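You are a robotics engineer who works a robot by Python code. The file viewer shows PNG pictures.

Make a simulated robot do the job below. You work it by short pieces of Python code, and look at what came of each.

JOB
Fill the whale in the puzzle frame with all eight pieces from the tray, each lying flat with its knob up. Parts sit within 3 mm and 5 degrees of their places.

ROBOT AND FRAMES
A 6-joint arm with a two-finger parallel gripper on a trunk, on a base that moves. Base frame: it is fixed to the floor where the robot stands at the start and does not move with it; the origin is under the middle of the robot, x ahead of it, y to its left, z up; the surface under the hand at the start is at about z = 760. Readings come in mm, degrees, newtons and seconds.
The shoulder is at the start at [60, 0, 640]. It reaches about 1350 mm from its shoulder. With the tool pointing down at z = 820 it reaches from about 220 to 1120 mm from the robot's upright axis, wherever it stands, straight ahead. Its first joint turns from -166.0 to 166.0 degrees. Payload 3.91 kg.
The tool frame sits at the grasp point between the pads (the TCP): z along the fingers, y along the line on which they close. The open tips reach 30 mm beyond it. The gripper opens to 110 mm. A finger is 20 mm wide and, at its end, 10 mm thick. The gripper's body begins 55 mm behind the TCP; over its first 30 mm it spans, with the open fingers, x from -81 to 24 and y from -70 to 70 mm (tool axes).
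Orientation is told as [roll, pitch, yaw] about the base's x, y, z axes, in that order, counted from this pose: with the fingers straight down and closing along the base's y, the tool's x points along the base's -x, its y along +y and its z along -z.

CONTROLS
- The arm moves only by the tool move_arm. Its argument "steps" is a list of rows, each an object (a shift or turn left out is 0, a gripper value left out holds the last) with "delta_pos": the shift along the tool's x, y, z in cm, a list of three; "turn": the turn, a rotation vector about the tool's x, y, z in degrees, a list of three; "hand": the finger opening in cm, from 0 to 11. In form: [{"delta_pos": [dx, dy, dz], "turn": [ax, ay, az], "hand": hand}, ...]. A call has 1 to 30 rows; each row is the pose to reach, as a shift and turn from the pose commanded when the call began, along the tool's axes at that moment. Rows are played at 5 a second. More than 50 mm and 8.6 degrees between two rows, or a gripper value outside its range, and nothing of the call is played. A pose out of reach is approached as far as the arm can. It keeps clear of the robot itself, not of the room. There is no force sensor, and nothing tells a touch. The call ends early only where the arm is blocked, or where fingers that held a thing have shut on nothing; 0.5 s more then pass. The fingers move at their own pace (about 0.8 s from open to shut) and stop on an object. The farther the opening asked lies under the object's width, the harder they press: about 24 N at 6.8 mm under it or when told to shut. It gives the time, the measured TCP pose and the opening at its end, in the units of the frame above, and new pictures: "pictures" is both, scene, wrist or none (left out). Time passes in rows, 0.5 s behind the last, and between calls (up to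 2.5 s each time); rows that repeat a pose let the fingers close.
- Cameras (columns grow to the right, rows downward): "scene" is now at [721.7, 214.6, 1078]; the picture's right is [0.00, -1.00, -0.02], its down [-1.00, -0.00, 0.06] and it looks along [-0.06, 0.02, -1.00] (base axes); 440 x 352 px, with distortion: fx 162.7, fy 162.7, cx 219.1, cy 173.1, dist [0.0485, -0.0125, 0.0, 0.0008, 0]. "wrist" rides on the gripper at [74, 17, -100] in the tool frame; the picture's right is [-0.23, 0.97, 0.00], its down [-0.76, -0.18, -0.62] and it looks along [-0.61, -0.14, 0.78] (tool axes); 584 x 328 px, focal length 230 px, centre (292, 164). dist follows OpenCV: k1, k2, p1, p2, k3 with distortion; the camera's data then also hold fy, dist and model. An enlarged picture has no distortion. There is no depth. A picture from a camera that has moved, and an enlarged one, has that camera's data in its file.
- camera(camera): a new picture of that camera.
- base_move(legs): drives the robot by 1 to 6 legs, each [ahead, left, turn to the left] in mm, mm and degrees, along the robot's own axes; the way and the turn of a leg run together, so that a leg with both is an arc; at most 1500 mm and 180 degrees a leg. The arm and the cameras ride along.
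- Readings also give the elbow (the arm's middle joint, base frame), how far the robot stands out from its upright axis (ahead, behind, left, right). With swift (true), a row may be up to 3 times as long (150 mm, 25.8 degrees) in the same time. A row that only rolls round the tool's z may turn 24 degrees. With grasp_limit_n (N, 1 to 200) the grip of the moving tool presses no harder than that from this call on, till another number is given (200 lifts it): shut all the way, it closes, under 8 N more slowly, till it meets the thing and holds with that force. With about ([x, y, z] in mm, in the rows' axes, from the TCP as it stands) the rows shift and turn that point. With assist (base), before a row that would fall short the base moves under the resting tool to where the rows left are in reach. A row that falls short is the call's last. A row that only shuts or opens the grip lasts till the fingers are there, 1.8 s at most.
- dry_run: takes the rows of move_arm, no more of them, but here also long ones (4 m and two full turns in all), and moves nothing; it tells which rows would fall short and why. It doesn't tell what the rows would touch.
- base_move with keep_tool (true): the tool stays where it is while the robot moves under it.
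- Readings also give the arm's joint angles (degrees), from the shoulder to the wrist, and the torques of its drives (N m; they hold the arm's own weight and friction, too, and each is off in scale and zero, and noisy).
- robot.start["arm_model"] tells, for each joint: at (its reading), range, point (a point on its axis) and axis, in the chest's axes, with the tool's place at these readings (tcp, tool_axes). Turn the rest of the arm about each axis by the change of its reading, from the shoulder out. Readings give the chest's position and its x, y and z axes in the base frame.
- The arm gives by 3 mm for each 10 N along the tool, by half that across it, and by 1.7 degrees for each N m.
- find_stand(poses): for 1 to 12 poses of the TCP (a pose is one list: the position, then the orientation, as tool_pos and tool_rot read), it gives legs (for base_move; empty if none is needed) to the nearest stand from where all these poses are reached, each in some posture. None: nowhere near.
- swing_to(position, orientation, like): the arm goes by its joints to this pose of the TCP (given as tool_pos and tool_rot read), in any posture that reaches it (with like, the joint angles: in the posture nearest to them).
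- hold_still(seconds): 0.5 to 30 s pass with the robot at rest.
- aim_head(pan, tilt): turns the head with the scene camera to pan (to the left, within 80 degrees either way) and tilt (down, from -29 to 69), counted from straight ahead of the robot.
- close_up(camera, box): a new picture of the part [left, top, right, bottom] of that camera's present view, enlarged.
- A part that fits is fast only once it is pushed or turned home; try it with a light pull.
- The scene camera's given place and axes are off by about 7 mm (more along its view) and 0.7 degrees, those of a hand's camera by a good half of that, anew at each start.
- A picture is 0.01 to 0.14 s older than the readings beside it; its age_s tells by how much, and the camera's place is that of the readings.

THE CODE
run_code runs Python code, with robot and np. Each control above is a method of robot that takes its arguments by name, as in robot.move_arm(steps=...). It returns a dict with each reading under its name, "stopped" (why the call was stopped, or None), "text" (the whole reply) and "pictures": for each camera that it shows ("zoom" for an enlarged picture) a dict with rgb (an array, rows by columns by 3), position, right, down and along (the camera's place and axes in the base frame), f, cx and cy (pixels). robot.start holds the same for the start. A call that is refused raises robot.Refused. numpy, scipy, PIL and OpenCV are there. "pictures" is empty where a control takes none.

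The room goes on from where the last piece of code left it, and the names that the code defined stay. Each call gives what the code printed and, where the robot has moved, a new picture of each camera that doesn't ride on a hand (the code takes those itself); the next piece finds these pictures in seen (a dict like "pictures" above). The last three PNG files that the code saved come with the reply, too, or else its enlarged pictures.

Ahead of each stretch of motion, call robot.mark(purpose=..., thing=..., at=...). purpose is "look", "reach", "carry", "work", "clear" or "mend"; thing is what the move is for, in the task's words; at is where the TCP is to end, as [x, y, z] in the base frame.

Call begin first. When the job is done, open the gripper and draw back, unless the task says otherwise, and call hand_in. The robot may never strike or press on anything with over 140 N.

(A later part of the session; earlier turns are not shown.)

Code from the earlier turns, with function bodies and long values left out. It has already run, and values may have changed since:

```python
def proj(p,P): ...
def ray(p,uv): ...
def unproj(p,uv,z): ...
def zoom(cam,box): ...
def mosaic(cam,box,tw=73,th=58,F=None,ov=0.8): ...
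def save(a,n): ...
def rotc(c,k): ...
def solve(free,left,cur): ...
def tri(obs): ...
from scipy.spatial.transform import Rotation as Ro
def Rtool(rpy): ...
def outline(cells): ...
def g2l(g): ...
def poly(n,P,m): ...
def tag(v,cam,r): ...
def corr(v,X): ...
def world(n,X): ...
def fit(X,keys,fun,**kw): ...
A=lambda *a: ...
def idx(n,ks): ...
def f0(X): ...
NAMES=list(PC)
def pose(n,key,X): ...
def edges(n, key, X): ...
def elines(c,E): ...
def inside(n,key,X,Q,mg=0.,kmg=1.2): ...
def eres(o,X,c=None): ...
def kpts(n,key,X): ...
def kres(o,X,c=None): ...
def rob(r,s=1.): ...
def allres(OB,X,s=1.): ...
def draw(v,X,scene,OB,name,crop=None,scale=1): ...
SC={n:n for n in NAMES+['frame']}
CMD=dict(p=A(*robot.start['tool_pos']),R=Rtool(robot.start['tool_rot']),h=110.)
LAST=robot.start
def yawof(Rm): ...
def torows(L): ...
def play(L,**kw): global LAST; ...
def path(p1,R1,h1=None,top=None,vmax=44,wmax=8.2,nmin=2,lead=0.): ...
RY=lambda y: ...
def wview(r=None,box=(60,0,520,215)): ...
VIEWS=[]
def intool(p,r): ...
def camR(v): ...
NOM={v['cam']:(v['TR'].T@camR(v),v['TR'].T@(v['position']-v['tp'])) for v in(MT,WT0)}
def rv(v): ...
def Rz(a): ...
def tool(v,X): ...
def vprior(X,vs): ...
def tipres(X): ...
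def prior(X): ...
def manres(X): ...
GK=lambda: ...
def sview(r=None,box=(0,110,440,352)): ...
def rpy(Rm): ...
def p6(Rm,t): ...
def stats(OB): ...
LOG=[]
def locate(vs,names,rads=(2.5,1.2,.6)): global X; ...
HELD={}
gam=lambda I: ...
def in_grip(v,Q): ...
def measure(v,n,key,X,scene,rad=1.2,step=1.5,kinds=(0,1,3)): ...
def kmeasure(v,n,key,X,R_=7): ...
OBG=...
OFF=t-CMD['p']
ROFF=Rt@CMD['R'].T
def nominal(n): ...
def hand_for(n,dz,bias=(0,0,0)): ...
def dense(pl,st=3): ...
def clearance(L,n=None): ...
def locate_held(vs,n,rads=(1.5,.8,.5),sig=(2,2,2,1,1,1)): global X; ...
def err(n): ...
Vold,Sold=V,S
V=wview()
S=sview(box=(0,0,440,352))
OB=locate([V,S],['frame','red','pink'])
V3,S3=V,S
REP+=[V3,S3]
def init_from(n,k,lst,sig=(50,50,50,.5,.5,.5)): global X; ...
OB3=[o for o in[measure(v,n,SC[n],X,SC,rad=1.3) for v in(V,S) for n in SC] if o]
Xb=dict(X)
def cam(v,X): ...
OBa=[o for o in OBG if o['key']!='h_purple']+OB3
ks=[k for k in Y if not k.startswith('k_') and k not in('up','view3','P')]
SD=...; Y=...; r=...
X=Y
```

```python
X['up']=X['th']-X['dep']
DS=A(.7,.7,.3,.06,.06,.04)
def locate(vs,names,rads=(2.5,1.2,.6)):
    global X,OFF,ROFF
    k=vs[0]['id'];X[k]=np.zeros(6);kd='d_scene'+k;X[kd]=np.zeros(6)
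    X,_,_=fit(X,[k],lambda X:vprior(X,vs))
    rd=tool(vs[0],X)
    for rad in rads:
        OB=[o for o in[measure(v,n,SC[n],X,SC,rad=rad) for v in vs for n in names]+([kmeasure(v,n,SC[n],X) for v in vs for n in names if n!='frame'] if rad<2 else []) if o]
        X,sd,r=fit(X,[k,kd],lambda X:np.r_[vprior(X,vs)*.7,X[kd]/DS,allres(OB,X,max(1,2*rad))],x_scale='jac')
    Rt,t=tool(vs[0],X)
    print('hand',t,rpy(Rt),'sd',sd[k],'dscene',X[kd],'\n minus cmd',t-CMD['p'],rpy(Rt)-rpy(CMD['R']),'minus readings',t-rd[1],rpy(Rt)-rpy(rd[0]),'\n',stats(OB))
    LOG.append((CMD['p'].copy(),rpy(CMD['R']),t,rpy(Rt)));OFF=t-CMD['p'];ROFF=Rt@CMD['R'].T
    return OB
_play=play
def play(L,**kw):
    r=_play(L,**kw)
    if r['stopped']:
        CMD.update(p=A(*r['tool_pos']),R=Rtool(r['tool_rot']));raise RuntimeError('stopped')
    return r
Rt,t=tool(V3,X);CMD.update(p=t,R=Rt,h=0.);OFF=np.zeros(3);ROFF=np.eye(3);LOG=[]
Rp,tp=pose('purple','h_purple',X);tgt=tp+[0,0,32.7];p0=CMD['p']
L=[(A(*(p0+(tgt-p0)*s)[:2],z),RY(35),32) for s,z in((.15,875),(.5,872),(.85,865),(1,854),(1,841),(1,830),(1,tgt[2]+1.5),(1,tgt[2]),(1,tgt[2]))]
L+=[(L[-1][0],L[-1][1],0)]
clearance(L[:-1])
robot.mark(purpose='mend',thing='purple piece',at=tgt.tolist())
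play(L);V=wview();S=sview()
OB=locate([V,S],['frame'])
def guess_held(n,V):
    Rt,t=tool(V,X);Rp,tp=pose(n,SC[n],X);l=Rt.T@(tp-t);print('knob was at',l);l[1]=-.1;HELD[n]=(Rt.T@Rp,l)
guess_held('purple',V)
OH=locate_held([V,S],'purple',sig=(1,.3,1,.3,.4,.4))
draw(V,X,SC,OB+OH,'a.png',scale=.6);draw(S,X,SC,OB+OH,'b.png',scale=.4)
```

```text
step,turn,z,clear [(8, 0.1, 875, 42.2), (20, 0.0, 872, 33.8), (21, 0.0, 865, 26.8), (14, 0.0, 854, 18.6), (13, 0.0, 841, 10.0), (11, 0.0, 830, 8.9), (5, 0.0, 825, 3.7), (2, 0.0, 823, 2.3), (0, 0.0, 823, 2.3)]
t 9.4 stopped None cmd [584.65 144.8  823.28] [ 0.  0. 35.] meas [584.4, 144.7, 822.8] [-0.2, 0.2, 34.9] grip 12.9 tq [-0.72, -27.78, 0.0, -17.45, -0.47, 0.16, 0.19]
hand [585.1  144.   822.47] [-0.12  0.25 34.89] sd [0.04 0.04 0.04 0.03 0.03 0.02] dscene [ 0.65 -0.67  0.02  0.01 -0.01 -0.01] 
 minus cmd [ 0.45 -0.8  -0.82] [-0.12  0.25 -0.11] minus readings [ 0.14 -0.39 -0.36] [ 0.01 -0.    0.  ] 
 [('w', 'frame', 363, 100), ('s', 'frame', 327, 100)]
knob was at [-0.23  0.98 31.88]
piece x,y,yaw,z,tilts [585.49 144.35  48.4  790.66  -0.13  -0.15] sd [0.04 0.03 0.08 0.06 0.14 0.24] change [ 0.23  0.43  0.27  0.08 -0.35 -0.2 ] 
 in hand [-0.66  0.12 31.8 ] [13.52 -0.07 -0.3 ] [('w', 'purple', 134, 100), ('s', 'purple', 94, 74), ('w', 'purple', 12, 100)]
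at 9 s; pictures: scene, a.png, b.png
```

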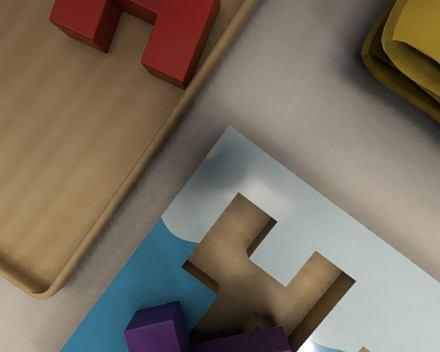

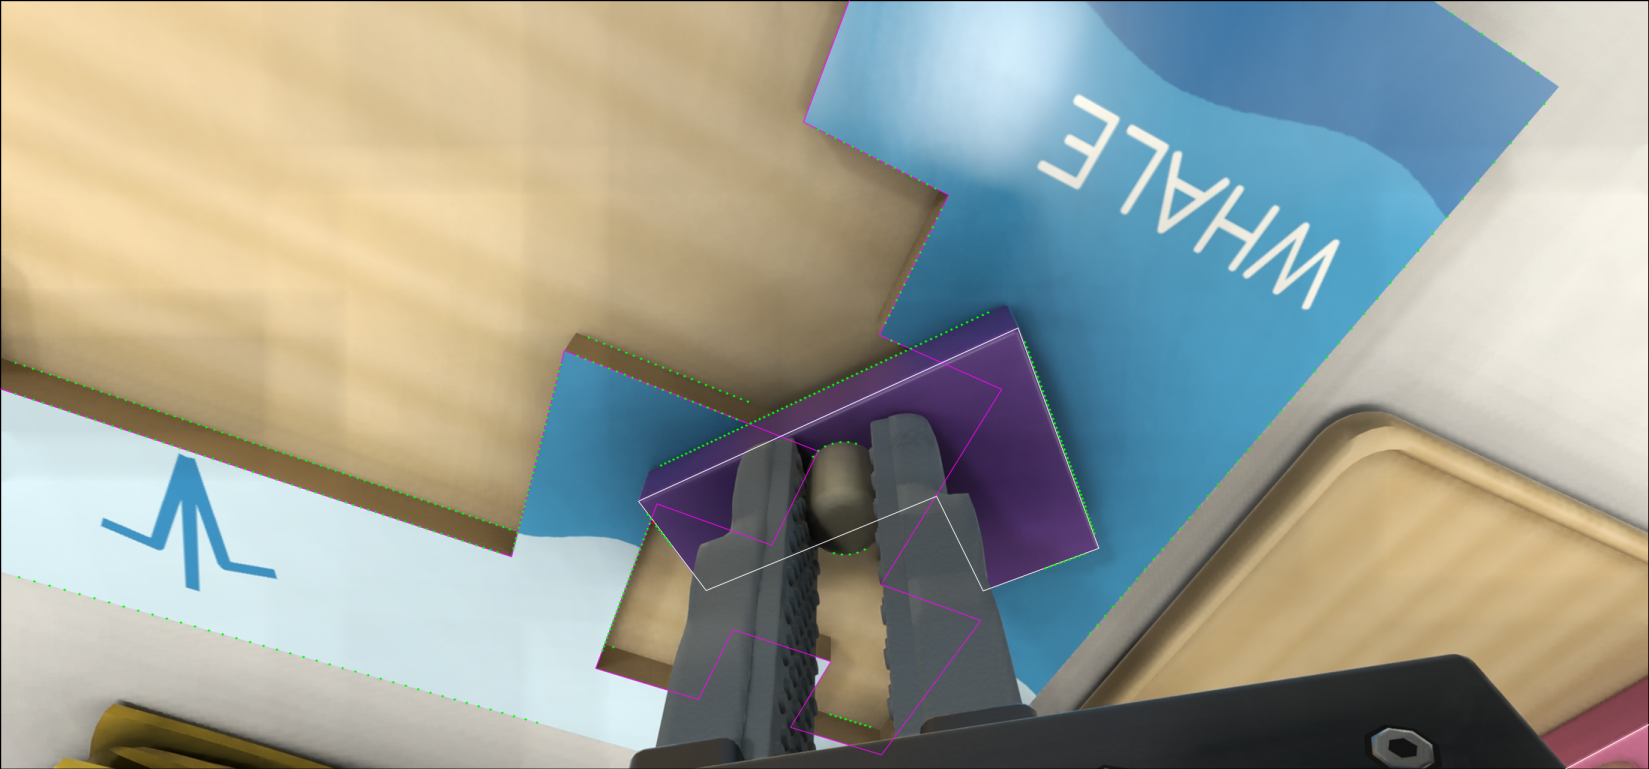

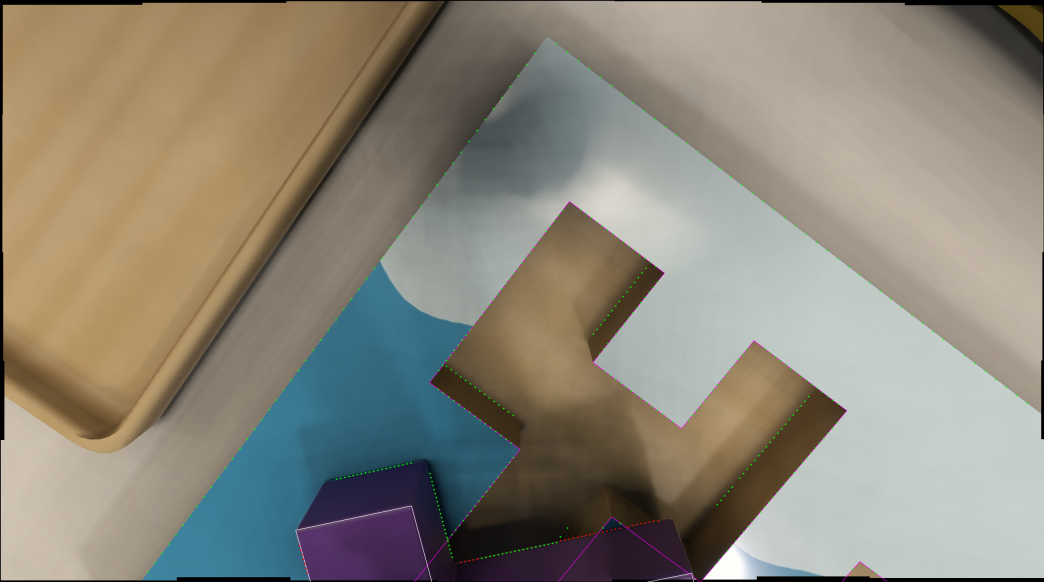

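```python
def look(n,static=None,sig=(.5,.3,.5,.4,.5,.5),both=True):
    global V,S,OB,OH
    V=wview();S=sview()
    OB=locate([V,S],static or ['frame']);OH=locate_held([V,S],n,sig=sig);e=err(n)
    draw(V,X,SC,OB+OH,'a.png',scale=.55)
    if both:draw(S,X,SC,OB+OH,'b.png',scale=.35)
    return e
p,Rt=hand_for('purple',13)
L=path(p-OFF,ROFF.T@Rt,top=842,lead=.05);L+=[L[-1]]
cl=clearance(L,'purple');d=robot.dry_run(steps=torows(L));print(d['text'])
robot.mark(purpose='carry',thing='purple piece',at=hand_for('purple',0)[0].tolist())
play(L);e=look('purple')
```

```text
step,turn,z,clear [(9, 0.3, 832, 3.0), (21, 4.8, 841, 11.7), (28, 7.3, 842, 18.9), (28, 7.3, 842, 19.6), (28, 7.3, 842, 20.1), (28, 7.3, 842, 19.7), (20, 4.8, 836, 13.4), (9, 0.1, 827, 4.7), (0, 0.0, 827, 4.7)]
every row is in reach
t 12.3 stopped None cmd [543.8   -0.66 827.25] [ 0.    0.03 74.4 ] meas [546.7, -0.5, 826.5] [-0.1, 0.3, 74.5] grip 12.9 tq [-0.86, -20.78, 0.34, -17.37, -0.42, 0.14, 0.21]
hand [545.72  -0.3  825.98] [-0.03  0.2  74.46] sd [0.05 0.04 0.06 0.04 0.03 0.02] dscene [ 1.41 -0.63  0.06  0.02  0.02 -0.01] 
 minus cmd [ 1.92  0.36 -1.26] [-0.04  0.17  0.06] minus readings [-0.04  0.14 -0.6 ] [ 0.03 -0.03 -0.04] 
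 [('w', 'frame', 278, 99), ('s', 'frame', 464, 100)]
piece x,y,yaw,z,tilts [545.82   0.3   88.05 794.08   0.21  -0.09] sd [0.05 0.03 0.07 0.06 0.25 0.15] change [ 0.06  0.05  0.07 -0.1   0.15  0.04] 
 in hand [-0.72  0.08 31.9 ] [13.59  0.01 -0.43] [('w', 'purple', 134, 100), ('s', 'purple', 91, 92), ('w', 'purple', 12, 83)]
purple ERR dx,dy,dyaw,dz,tilts [ 1.54  1.31  0.25 12.46  0.22 -0.08] bottom corners min [ 1.4   1.19 12.35] max [ 1.62  1.52 12.58]
at 12 s; pictures: scene, a.png, b.png
```

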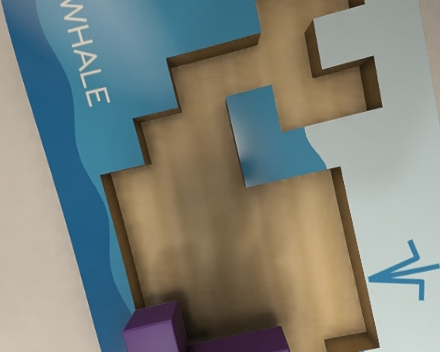

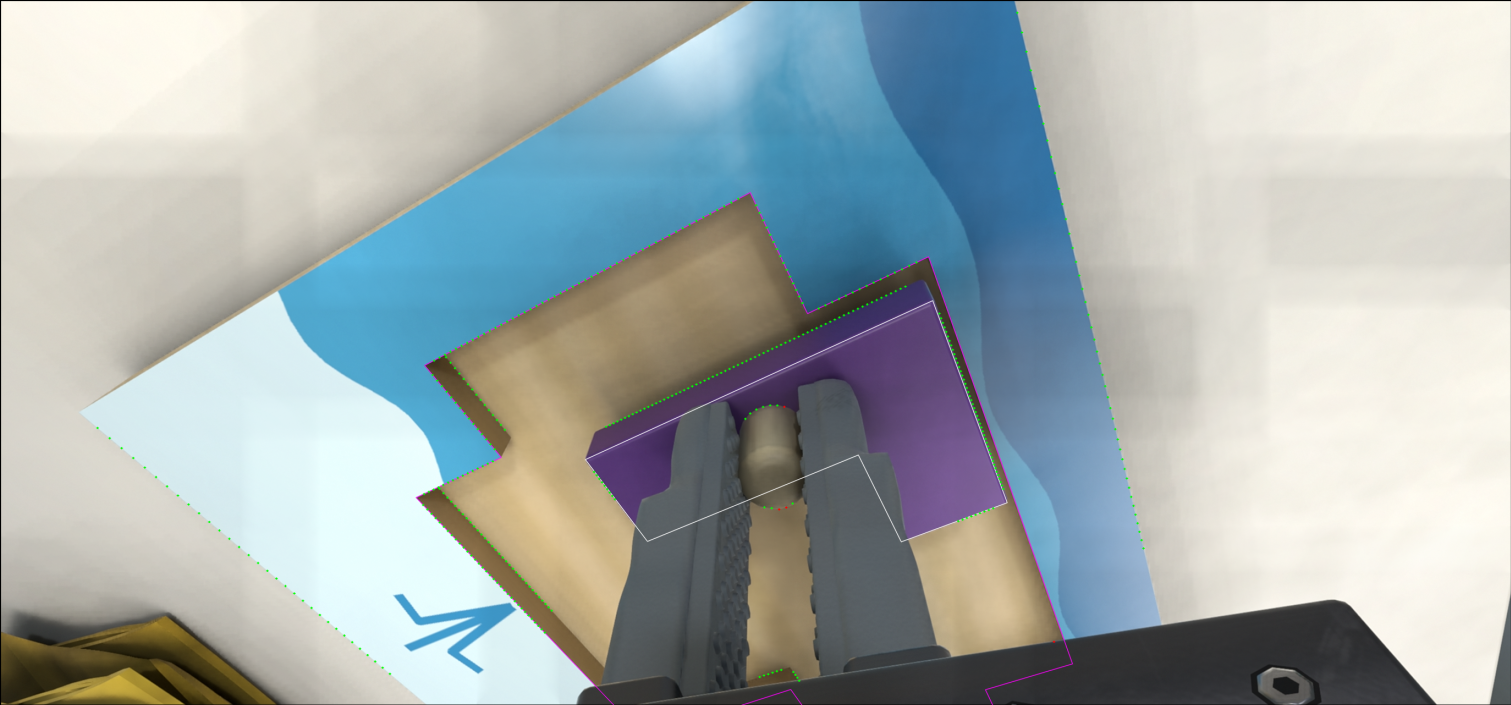

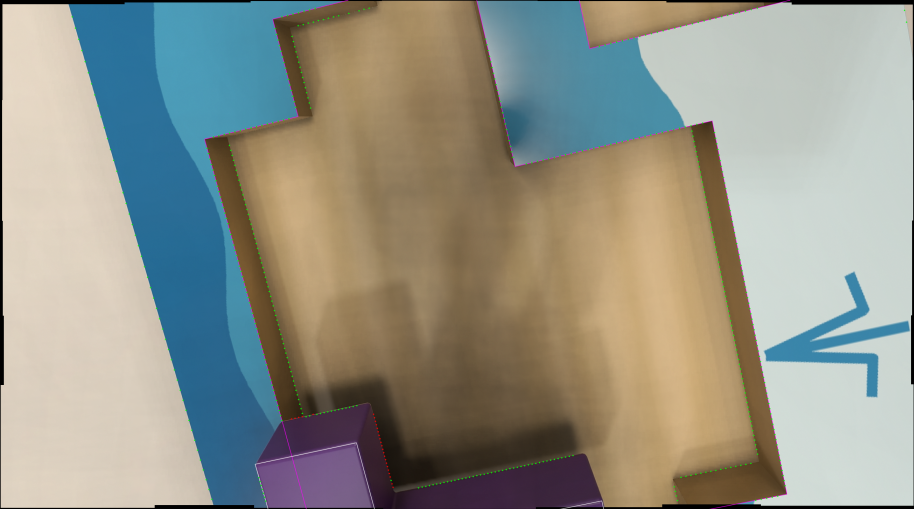

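```python
def Mc(y): a=np.radians(y);return A([np.sin(a),-np.cos(a)],[-np.cos(a),-np.sin(a)])
dat=[(0,.08,-.21),(34.9,.65,-.67),(74.5,1.41,-.63)]
Wv,*_=np.linalg.lstsq(np.vstack([Mc(d[0])-Mc(-19.9) for d in dat]),np.concatenate([d[1:] for d in dat]),rcond=None)
dsc=lambda y:np.r_[(Mc(y)-Mc(-19.9))@Wv,0,0,0,0]
print(Wv,[dsc(d[0])[:2] for d in dat])
DS=A(.25,.25,.15,.04,.04,.03)
def locate(vs,names,rads=(2.5,1.2,.6)):
    global X,OFF,ROFF
    k=vs[0]['id'];X[k]=np.zeros(6);kd='d_scene'+k;d0=dsc(vs[0]['tr'][2]);X[kd]=d0.copy()
    X,_,_=fit(X,[k],lambda X:vprior(X,vs))
    rd=tool(vs[0],X)
    for rad in rads:
        OB=[o for o in[measure(v,n,SC[n],X,SC,rad=rad) for v in vs for n in names]+([kmeasure(v,n,SC[n],X) for v in vs for n in names if n!='frame'] if rad<2 else []) if o]
        X,sd,r=fit(X,[k,kd],lambda X:np.r_[vprior(X,vs)*.7,(X[kd]-d0)/DS,allres(OB,X,max(1,2*rad))],x_scale='jac')
    Rt,t=tool(vs[0],X)
    print('hand',t,rpy(Rt),'sd',sd[k],'dscene',(X[kd]-d0)[:3],'\n minus cmd',t-CMD['p'],rpy(Rt)-rpy(CMD['R']),'minus readings',t-rd[1],rpy(Rt)-rpy(rd[0]),'\n',stats(OB))
    LOG.append((CMD['p'].copy(),rpy(CMD['R']),t,rpy(Rt)));OFF=t-CMD['p'];ROFF=Rt@CMD['R'].T
    return OB
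def look(n,static=None,sig=(.3,.2,.3,.3,.3,.3),both=True):
    global V,S,OB,OH
    V=wview();S=sview()
    Rt,t=tool(V,X);X[SC[n]]=p6(Rt@HELD[n][0],t+Rt@HELD[n][1])
    OB=locate([V,S],static or ['frame']);OH=locate_held([V,S],n,rads=(.8,.5),sig=sig);e=err(n)
    draw(V,X,SC,OB+OH,'a.png',scale=.55)
    if both:draw(S,X,SC,OB+OH,'b.png',scale=.35)
    return e
def lower(n,dzs,bias=(0,0,0)):
    L=[]
    for dz in dzs:
        p,Rt=hand_for(n,dz,bias);L.append((p-OFF,ROFF.T@Rt,0))
    return L
play(lower('purple',[11.5,10,6.5,2.5,.2],(-.1,-.1,0)));e=look('purple')
```

```text
[0.63 0.81] [array([ 0.17, -0.31]), array([ 0.67, -0.66]), array([ 1.37, -0.63])]
t 13.8 stopped None cmd [542.15  -1.88 814.99] [ 0.03  0.26 74.15] meas [542.9, -0.4, 814.7] [-0.2, 0.3, 74.4] grip 12.9 tq [-1.11, -21.64, 0.22, -16.14, -0.57, 0.44, 0.22]
hand [543.34  -1.75 814.56] [-0.13  0.15 74.36] sd [0.04 0.03 0.06 0.03 0.03 0.02] dscene [ 0.03  0.07 -0.01] 
 minus cmd [ 1.19  0.14 -0.44] [-0.16 -0.11  0.21] minus readings [ 0.24 -0.78 -0.22] [ 0.01 -0.01 -0.01] 
 [('w', 'frame', 241, 100), ('s', 'frame', 392, 99)]
piece x,y,yaw,z,tilts [543.57  -1.19  87.94 782.81   0.24  -0.14] sd [0.04 0.03 0.07 0.06 0.2  0.13] change [ 0.06 -0.06 -0.01  0.16 -0.    0.05] 
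 in hand [-0.68 -0.   31.74] [13.58  0.05 -0.42] [('w', 'purple', 109, 100), ('s', 'purple', 94, 93), ('w', 'purple', 12, 83)]
purple ERR dx,dy,dyaw,dz,tilts [-0.65 -0.27  0.14  1.19  0.25 -0.13] bottom corners min [-0.72 -0.31  1.04] max [-0.59 -0.12  1.34]
at 14 s; pictures: scene, a.png, b.png
```

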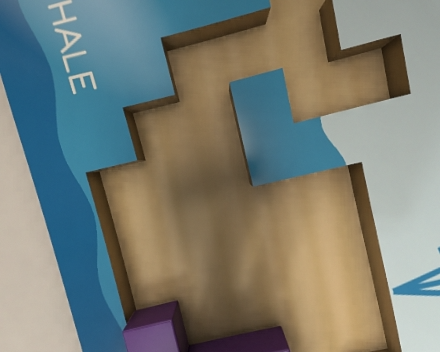

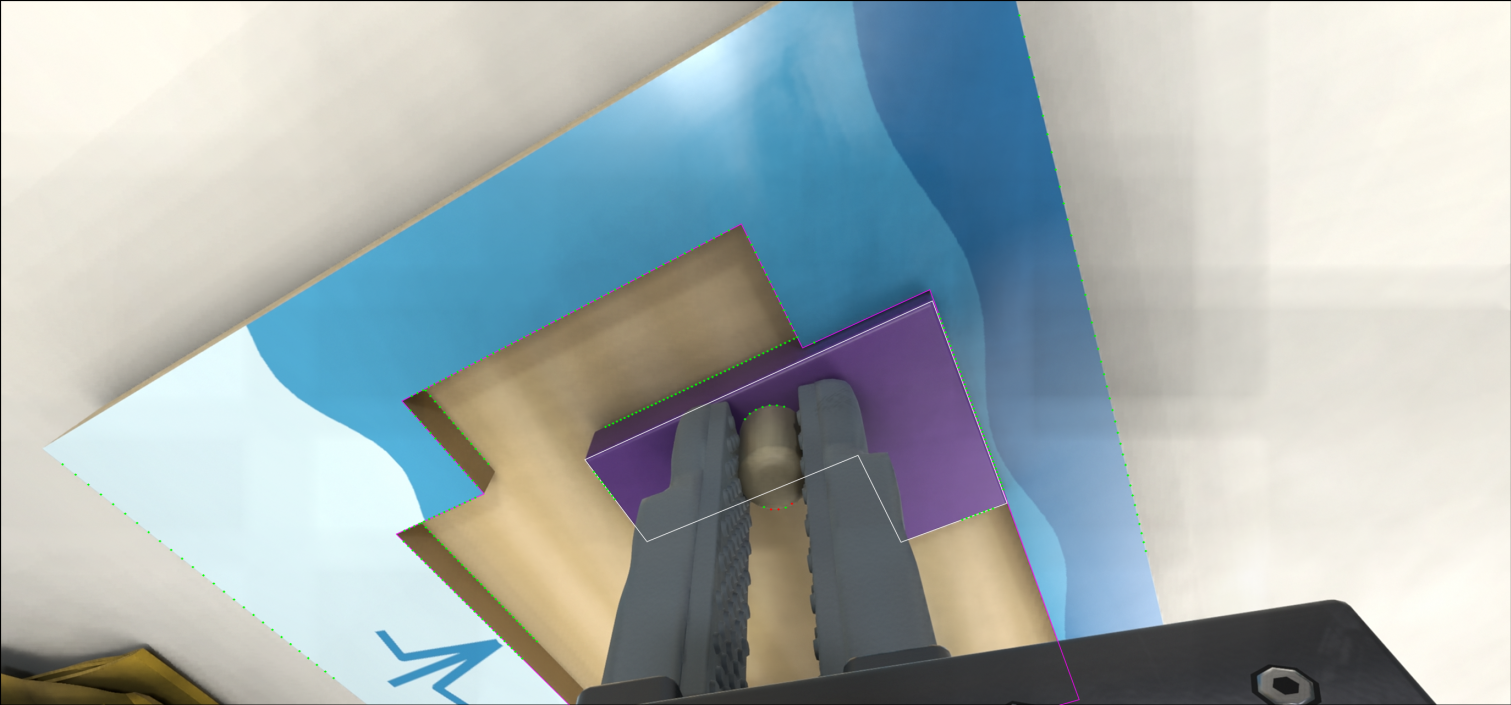

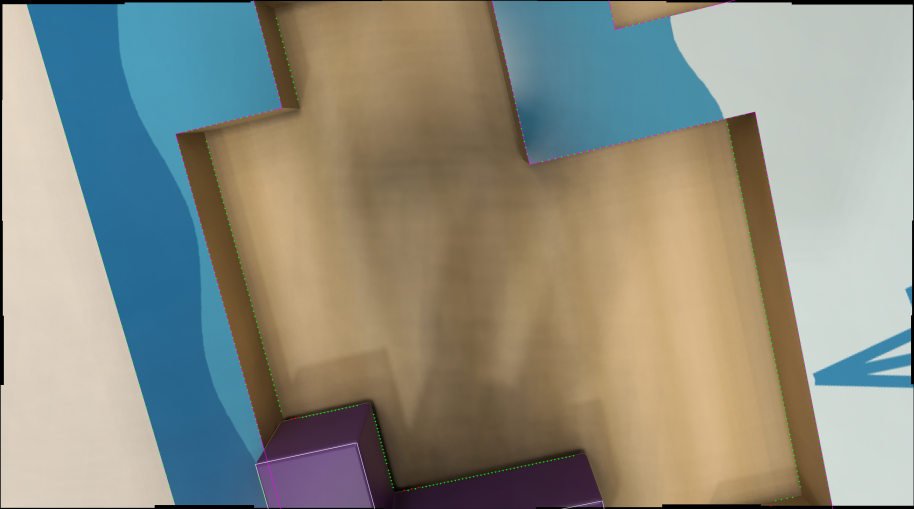

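```python
def release(n,bias=None,dz=0,h=26):
    global V,S,OB,X
    L=lower(n,[dz],bias) if bias is not None else []
    p,Rt=(L[-1][0],L[-1][1]) if L else (CMD['p'],CMD['R'])
    if L:
        Rp,tp=nominal(n);tp=tp+Rz(X['frame'][2])@A(bias[0],bias[1],0);X['p_'+n]=p6(Rz(bias[2])@Rp,tp)[:3]
    else:X['p_'+n]=X[SC[n]][:3].copy()
    L+=[(p,Rt,h)]+[(p+[0,0,z],Rt,h) for z in(4,14,26)]
    robot.mark(purpose='clear',thing=n+' piece',at=(L[-1][0]+OFF).tolist())
    play(L);SC[n]='p_'+n
    return check()
def check():
    global V,S,OB,X
    V=wview();S=sview();OB=locate([V,S],['frame'])
    PL=[m for m in NAMES if SC[m].startswith('p_')];OP=[]
    for m in PL:
        k=SC[m];x0=X[k].copy()
        for rad in(.8,.45):
            O=[o for o in[measure(v,m,k,X,SC,rad=rad,step=1) for v in(V,S)]+[kmeasure(v,m,k,X,int(3+6*rad)) for v in(V,S)] if o]
            if O:X,sd,r=fit(X,[k],lambda X:np.r_[(X[k]-x0)/.3,allres(O,X,1.5)],x_scale='jac')
        if O:print('  moved',X[k]-x0,'sd',sd[k],stats(O));OP+=O
        err(m)
    draw(V,X,SC,OB+OP,'a.png',scale=.55);draw(S,X,SC,OB+OP,'b.png',scale=.35)
release('purple',(-.3,-.15,0),-.1)
```

```text
t 15.6 stopped None cmd [542.59  -1.64 839.71] [ 0.1   0.53 74.02] meas [543.4, -0.5, 839.6] [-0.2, 0.8, 73.7] grip 25.6 tq [-0.98, -20.73, 0.22, -17.45, -0.55, 0.25, 0.3]
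hand [543.18  -1.45 838.99] [-0.13  0.74 73.82] sd [0.05 0.04 0.06 0.03 0.03 0.02] dscene [-0.    0.04 -0.03] 
 minus cmd [ 0.59  0.19 -0.72] [-0.23  0.21 -0.2 ] minus readings [ 0.63 -0.44 -0.2 ] [ 0.04 -0.02  0.05] 
 [('w', 'frame', 307, 99), ('s', 'frame', 544, 99)]
  moved [-0.39  0.17  0.03] sd [0.03 0.02 0.06] [('w', 'purple', 115, 100), ('s', 'purple', 173, 100), ('w', 'purple', 40, 100)]
purple ERR dx,dy,dyaw,dz,tilts [-0.7   0.    0.03  0.    0.    0.  ] bottom corners min [-0.72 -0.02  0.  ] max [-0.69  0.02  0.  ]
at 16 s; pictures: scene, a.png, b.png
```

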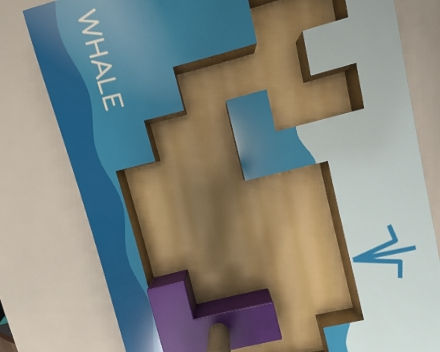

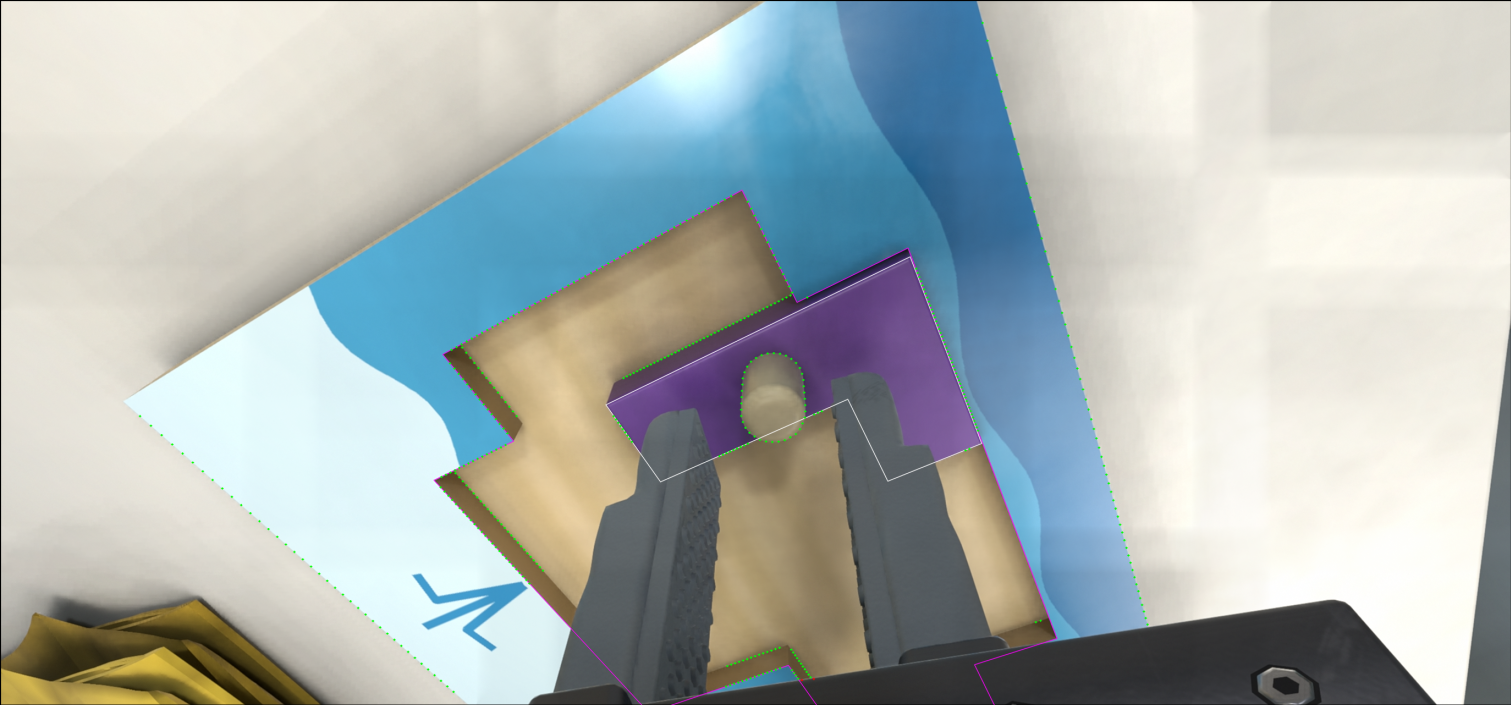

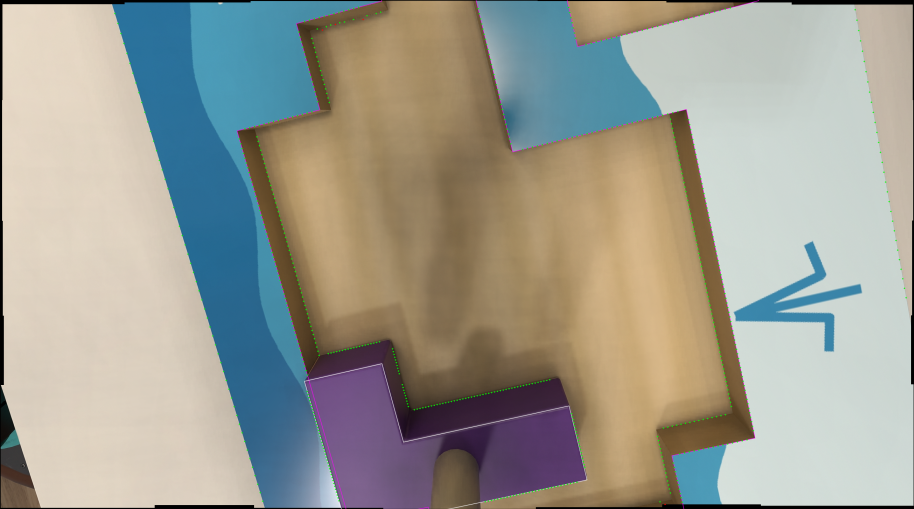

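```python
AM=robot.start['arm_model'];JI=[0,1,3,4,5,6];CH=A(*robot.start['chest position']);CR=A(*robot.start['chest axes']).T
def fk(q):
    U,_,Vt=np.linalg.svd(A(*AM['tool_axes']).T);Rm=U@Vt;p=A(*AM['tcp'])
    for j,a in list(zip(JI,q))[::-1]:
        ax=A(*AM['axis'][j]);ax/=np.linalg.norm(ax);D=rv(ax*(a-AM['at'][j]));o=A(*AM['point'][j]);p=o+D@(p-o);Rm=D@Rm
    return CH+CR@p,CR@Rm
def perr(a,b): return np.r_[a[0]-b[0],np.degrees(Ro.from_matrix(a[1]@b[1].T).as_rotvec())]
def jac(q): f=fk(q);return np.stack([perr(fk(q+np.eye(6)[i]*.01),f)/.01 for i in range(6)],1)
def ik(p,Rm):
    az=np.degrees(np.arctan2(p[1],p[0]-62));q=A(-az,5,105,0,68,az-yawof(Rm))
    for _ in range(8):q=q+np.linalg.solve(jac(q),perr((p,Rm),fk(q)))
    return q
np.set_printoptions(precision=3)
for c,cr,t,tr in LOG:
    q=ik(c,Rtool(cr));print(q,ik(t,Rtool(tr))-q)
print(jac(q));np.set_printoptions(precision=2)
HIST=[]
_play2=play
def play(L,**kw):
    HIST.append((len(LOG),[(a.copy(),b.copy(),c) for a,b,c in L]));return _play2(L,**kw)
```

```text
[-15.412  -1.145 117.883  -0.002  63.263 -19.59 ] [ 0.02   0.118 -0.034 -0.218  0.113  0.19 ]
[  0.103  -7.097 123.431  -0.033  63.68  -74.492] [-0.118  0.241 -0.087 -0.198 -0.142  0.147]
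[  0.157  -6.737 124.471  -0.275  62.368 -74.188] [ 0.012  0.07  -0.018  0.076 -0.236 -0.253]
[  0.025  -7.6   122.515  -0.536  65.333 -73.82 ] [-0.134  0.027  0.055 -0.288 -0.242  0.453]
[[-0.035  3.492 -6.871 -0.011 -3.578  0.001]
 [-8.416 -0.001  0.004  3.253 -0.013 -0.   ]
 [ 0.    -8.416 -8.984 -0.026  0.017 -0.   ]
 [ 0.     0.     0.     0.907 -0.004 -0.004]
 [ 0.     1.     1.    -0.     1.    -0.008]
 [-1.     0.     0.    -0.421 -0.008 -1.   ]]
at 16 s; pictures: none, as the robot has not moved
```

```python
CMD['R']=rv([-.14,.13,0])@CMD['R'];ROFF=np.eye(3)
def grasp(n,yaw,off,top=868,dz=33.2):
    global V,S,OB,OH
    tgt=pose(n,SC[n],X)[1]+[0,0,dz]
    L=path(tgt-off+[0,0,10],RY(yaw),32,top=top,lead=0.)
    L=L[:-1]+[(tgt-off+[0,0,z],RY(yaw),32) for z in(7,1.5,0)]
    cl=clearance(L);L+=[(L[-1][0],L[-1][1],0)]
    d=robot.dry_run(steps=torows(L));print(d['text'])
    assert cl>2 and 'every row' in d['text']
    robot.mark(purpose='reach',thing=n+' piece',at=tgt.tolist())
    play(L);V=wview();S=sview(box=(0,0,440,352))
    OB=locate([V,S],[m for m in SC if m!=n and SC[m]==m])
    guess_held(n,V);OH=locate_held([V,S],n,sig=(1,.3,1,.3,.4,.4))
    draw(V,X,SC,OB+OH,'a.png',scale=.55);draw(S,X,SC,OB+OH,'b.png',scale=.3)
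grasp('teal',-10,A(.3,-.5,-.9))
```

```text
step,turn,z,clear [(10, -0.9, 848, 14.0), (26, -4.0, 858, 21.9), (40, -6.6, 865, 38.7), (41, -6.8, 868, 58.0), (41, -6.9, 868, 58.6), (41, -6.9, 868, 58.7), (41, -6.9, 868, 58.7), (41, -6.9, 868, 58.8), (41, -6.9, 868, 53.2), (41, -6.9, 868, 44.9), (41, -6.9, 868, 45.0), (41, -6.9, 868, 53.4), (41, -6.8, 866, 42.7), (31, -4.0, 846, 25.7), (18, -0.1, 828, 11.0), (12, 0.0, 816, 8.8), (6, 0.0, 810, 5.4), (2, 0.0, 809, 4.1)]
every row is in reach
t 20.9 stopped None cmd [784.69 440.06 808.8 ] [  0.   0. -10.] meas [783.9, 441.6, 810.6] [0.0, 0.0, -10.2] grip 12.3 tq [-0.52, -63.95, 0.3, -18.0, -0.71, 0.2, 0.24]
hand [783.92 441.31 810.18] [  0.1   -0.05 -10.15] sd [0.04 0.06 0.12 0.04 0.04 0.02] dscene [ 0.05 -0.02  0.04] 
 minus cmd [-0.77  1.25  1.38] [ 0.1  -0.05 -0.15] minus readings [ 0.23 -0.11 -0.34] [ 0.01 -0.05  0.03] 
 [('w', 'yellow', 78, 100), ('w', 'red', 24, 100), ('w', 'blue', 54, 100), ('s', 'orange', 67, 100), ('s', 'blue', 23, 73), ('w', 'yellow', 38, 97), ('s', 'orange', 40, 100)]
knob was at [-1.33 -1.6  35.48]
piece x,y,yaw,z,tilts [784.61 441.16 -11.97 776.1    0.05  -0.22] sd [0.04 0.06 0.07 0.09 0.09 0.24] change [-0.65  0.12 -0.48  1.39  0.05 -0.22] 
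 in hand [-0.67 -0.1  34.09] [-1.82 -0.01 -0.16] [('w', 'teal', 131, 91), ('s', 'teal', 92, 83), ('w', 'teal', 10, 100)]
at 21 s; pictures: scene, a.png, b.png
```

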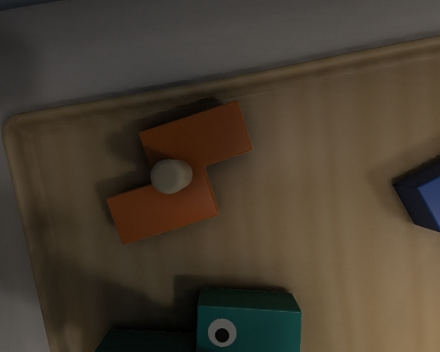

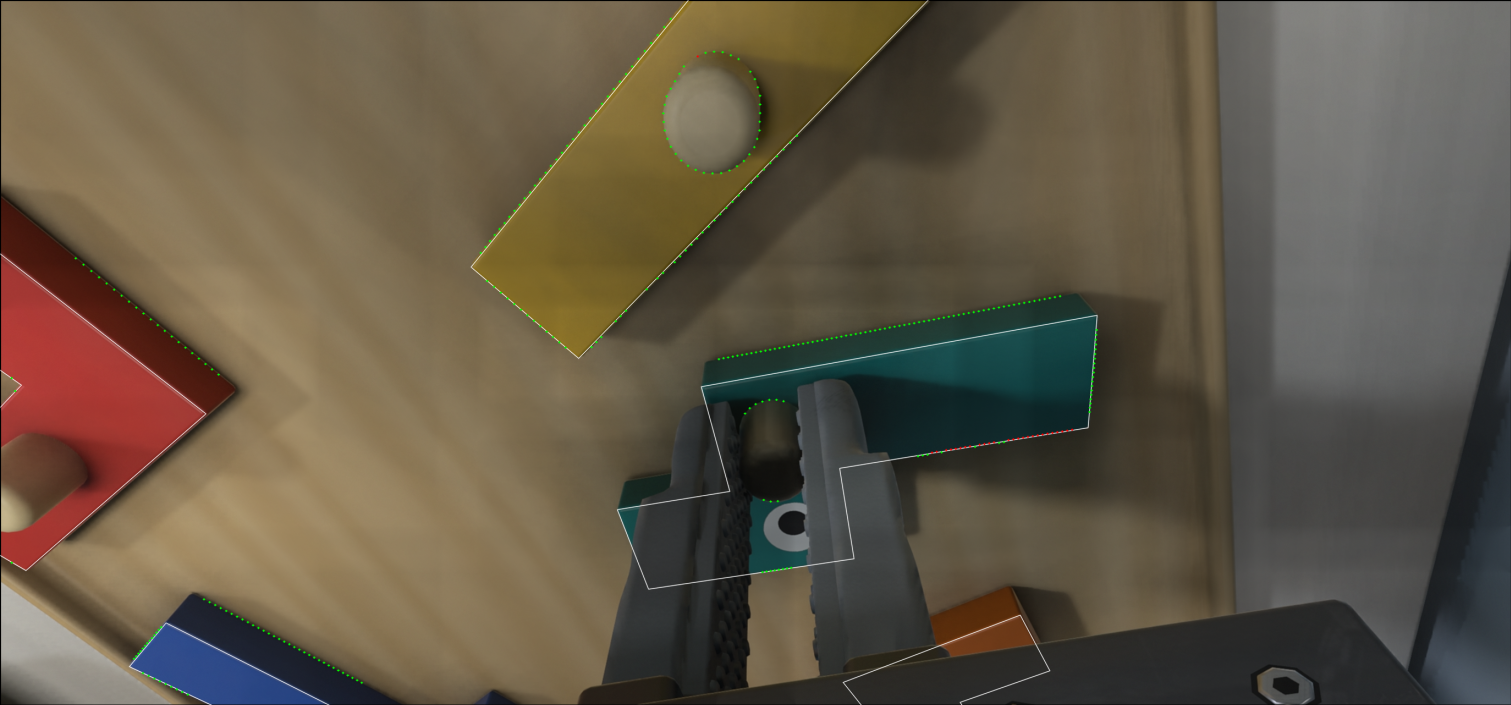

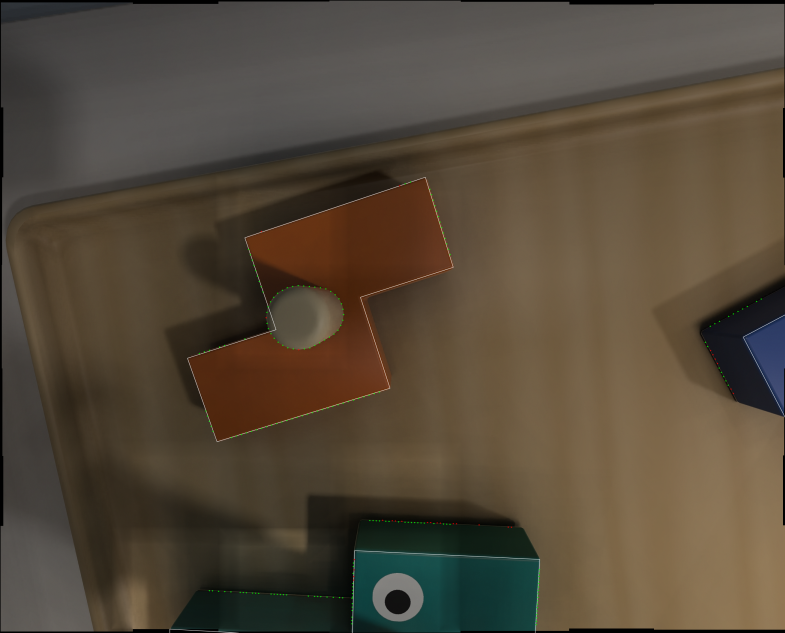

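```python
V=wview();S=sview(box=(0,0,440,352))
print(V['position'],VIEWS[-2]['position'])
OB=locate([V,S],[m for m in SC if m!='teal' and SC[m]==m]);OH=locate_held([V,S],'teal',sig=(1,.3,1,1,.4,.4))
```

```text
[713.7 470.8 908.8] [713.7 470.8 908.8]
hand [783.93 441.31 810.18] [  0.1   -0.05 -10.15] sd [0.04 0.06 0.12 0.04 0.04 0.02] dscene [ 0.05 -0.01  0.04] 
 minus cmd [-0.77  1.25  1.38] [ 0.1  -0.05 -0.15] minus readings [ 0.23 -0.11 -0.34] [ 0.01 -0.05  0.03] 
 [('w', 'yellow', 79, 100), ('w', 'red', 28, 96), ('w', 'blue', 54, 100), ('s', 'orange', 68, 100), ('s', 'blue', 24, 70), ('w', 'yellow', 39, 100), ('s', 'orange', 40, 100)]
piece x,y,yaw,z,tilts [784.6  441.19 -11.99 776.22  -0.02   0.03] sd [0.03 0.05 0.07 0.08 0.09 0.23] change [-0.01  0.03 -0.02  0.12 -0.07  0.26] 
 in hand [-0.66 -0.07 33.96] [-1.84 -0.13  0.08] [('w', 'teal', 128, 96), ('s', 'teal', 88, 82), ('w', 'teal', 10, 80)]
at 21 s; pictures: 785_zoom.png, 786_zoom.png, 787_zoom.png
```

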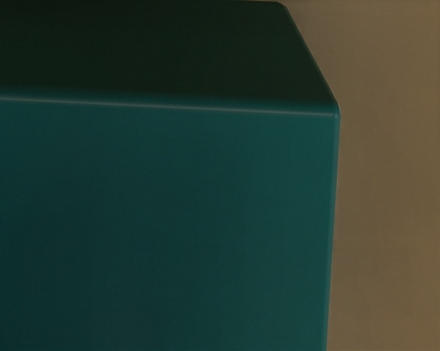

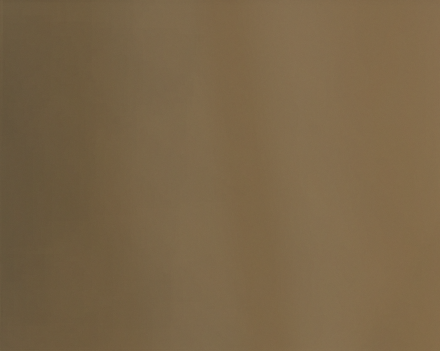

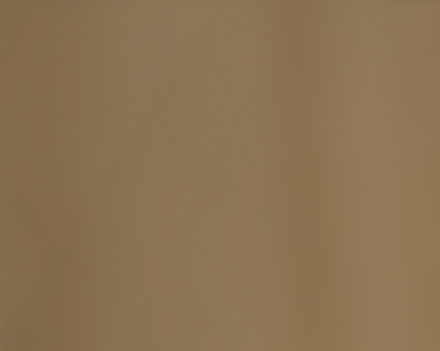

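```python
def carry(n,off,top=864,dz=15,lead=.08,bias=(0,0,0),go=True):
    p,Rt=hand_for(n,dz,bias)
    L=path(p-off+[0,0,6],Rt,top=top,lead=lead);L=L[:-1]+[(p-off+[0,0,z],Rt,0) for z in(5,1.5,0)]
    cl=clearance(L,n);d=robot.dry_run(steps=torows(L));print(d['text'],len(L))
    assert cl>2 and 'every row' in d['text']
    if not go:return L
    robot.mark(purpose='carry',thing=n+' piece',at=hand_for(n,0)[0].tolist())
    play(L);return look(n)
e=carry('teal',A(.8,.1,-.3))
```

```text
step,turn,z,clear [(9, 0.0, 818, 20.2), (18, 0.2, 836, 20.0), (31, 4.8, 856, 25.7), (39, 7.5, 863, 31.1), (39, 7.7, 864, 32.1), (39, 7.7, 864, 25.5), (39, 7.7, 864, 25.4), (39, 7.7, 864, 25.6), (39, 7.7, 864, 39.2), (39, 7.7, 864, 39.3), (39, 7.7, 864, 39.3), (39, 7.7, 864, 39.3), (39, 7.7, 864, 39.3), (39, 7.7, 864, 26.7), (39, 7.6, 860, 14.7), (21, 2.9, 846, 5.8), (10, -0.0, 836, 6.7), (4, 0.0, 832, 4.9), (2, 0.0, 831, 3.4)]
every row is in reach 19
t 25.9 stopped None cmd [594.4  -29.72 830.89] [ 0.13 -0.08 89.65] meas [594.1, -28.3, 830.6] [0.0, -0.1, 89.5] grip 12.3 tq [-0.88, -27.46, 0.41, -17.27, -0.53, 0.19, 0.29]
hand [594.57 -29.61 831.22] [-0.07 -0.18 89.49] sd [0.08 0.03 0.05 0.03 0.03 0.02] dscene [ 0.04 -0.01 -0.02] 
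 minus cmd [0.17 0.11 0.34] [-0.19 -0.11 -0.16] minus readings [ 0.29 -0.72 -0.01] [-0.06 -0.03 -0.  ] 
 [('w', 'frame', 255, 100), ('s', 'frame', 339, 100)]
piece x,y,yaw,z,tilts [594.57 -28.8   87.6  797.13   0.19  -0.27] sd [0.05 0.03 0.06 0.07 0.2  0.09] change [-0.12  0.04 -0.04 -0.13  0.08 -0.07] 
 in hand [-0.7   0.05 34.09] [-1.89 -0.2  -0.01] [('w', 'teal', 113, 100), ('s', 'teal', 97, 98), ('w', 'teal', 11, 81)]
teal ERR dx,dy,dyaw,dz,tilts [-0.63  0.1  -0.2  15.51  0.2  -0.26] bottom corners min [-0.62 -0.   15.17] max [-0.44  0.37 15.82]
at 26 s; pictures: scene, a.png, b.png
```

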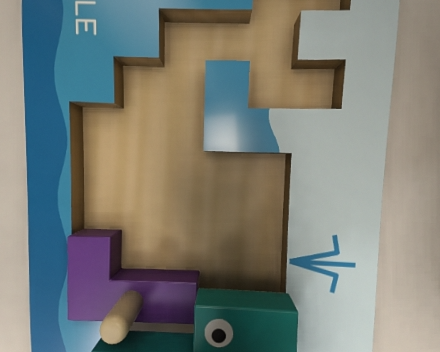

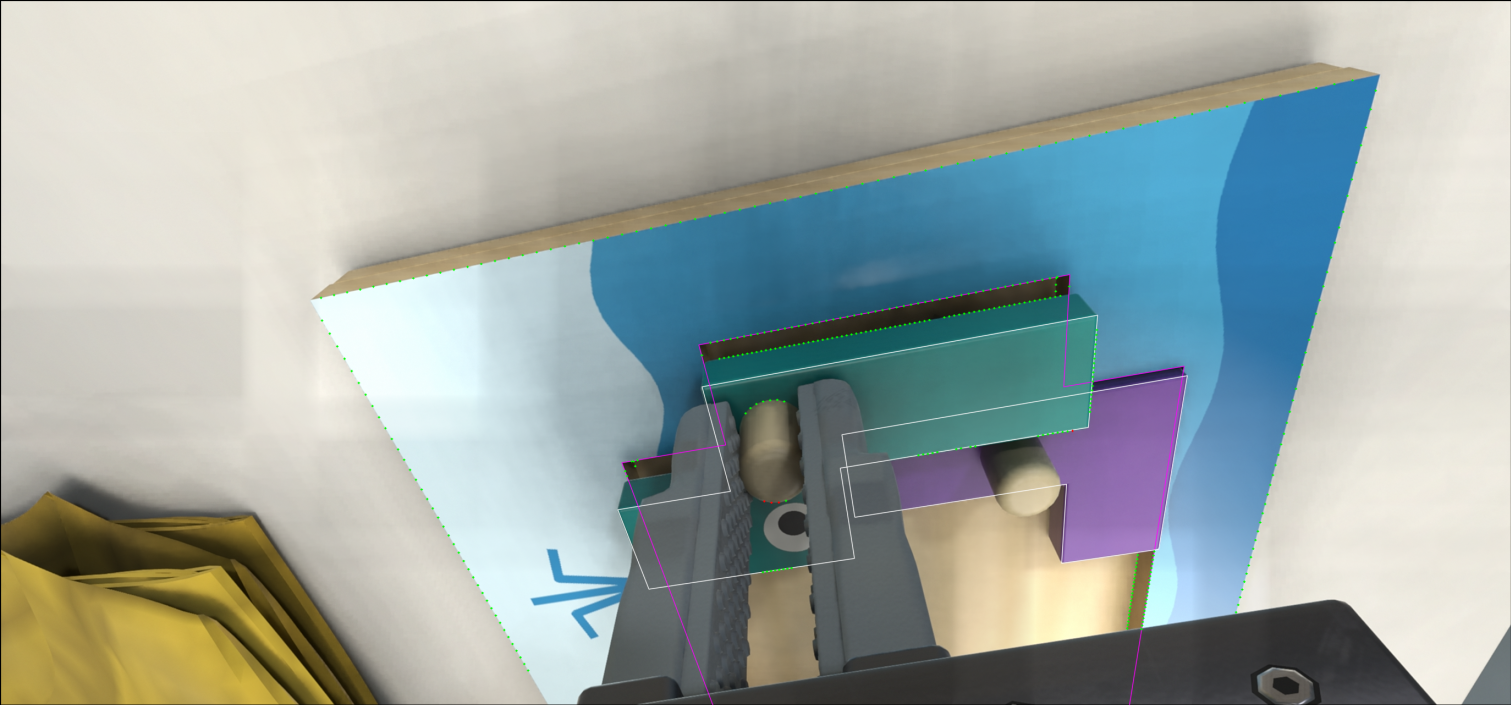

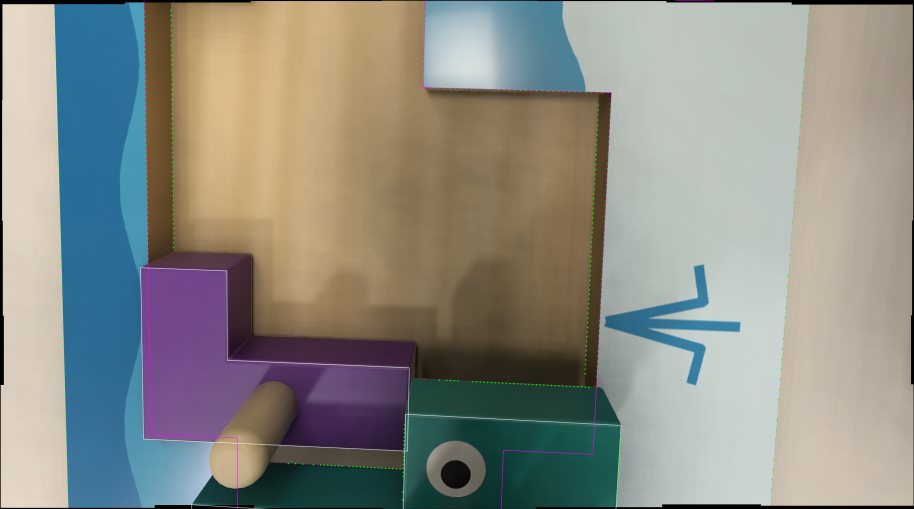

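```python
def lower(n,dzs,bias=(0,0,0),gain=1.):
    Rp,tp=pose(n,SC[n],X);Rn,tn=nominal(n);Rf=Rz(X['frame'][2])
    e=p6(Rf.T@Rp@Rn.T@Rf,Rf.T@(tp-Rp[:,2]*12+[0,0,12]-tn))
    d=(A(*bias)-e[:3])*gain
    return [(CMD['p']+Rf@A(d[0],d[1],dz-e[3]),Rz(d[2])@CMD['R'],0) for dz in dzs]
play(lower('teal',[13.5,11.5,9,6,4],(0,-.05,0)));e=look('teal',both=False)
```

```text
t 27.2 stopped None cmd [594.97 -29.93 819.38] [ 0.13 -0.08 89.85] meas [595.5, -29.8, 818.0] [0.1, -0.2, 90.0] grip 12.3 tq [-0.07, -27.15, 0.39, -17.07, -0.36, 0.18, 0.2]
hand [595.25 -29.57 819.53] [-0.02 -0.19 89.98] sd [0.08 0.03 0.04 0.03 0.03 0.02] dscene [0.02 0.11 0.05] 
 minus cmd [0.28 0.36 0.15] [-0.15 -0.12  0.13] minus readings [ 0.18 -0.34  0.27] [-0.06  0.   -0.01] 
 [('w', 'frame', 145, 100), ('s', 'frame', 303, 100)]
piece x,y,yaw,z,tilts [595.2  -28.78  88.12 785.5    0.19  -0.23] sd [0.07 0.05 0.1  0.11 0.22 0.13] change [-0.01 -0.03  0.03  0.07 -0.01 -0.01] 
 in hand [-0.68  0.06 34.03] [-1.86 -0.21  0.  ] [('w', 'teal', 60, 100), ('s', 'teal', 68, 100), ('w', 'teal', 11, 90)]
teal ERR dx,dy,dyaw,dz,tilts [ 0.    0.14  0.32  3.88  0.2  -0.23] bottom corners min [-0.17 -0.18  3.58] max [0.12 0.39 4.16]
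at 27 s; pictures: scene, a.png
```

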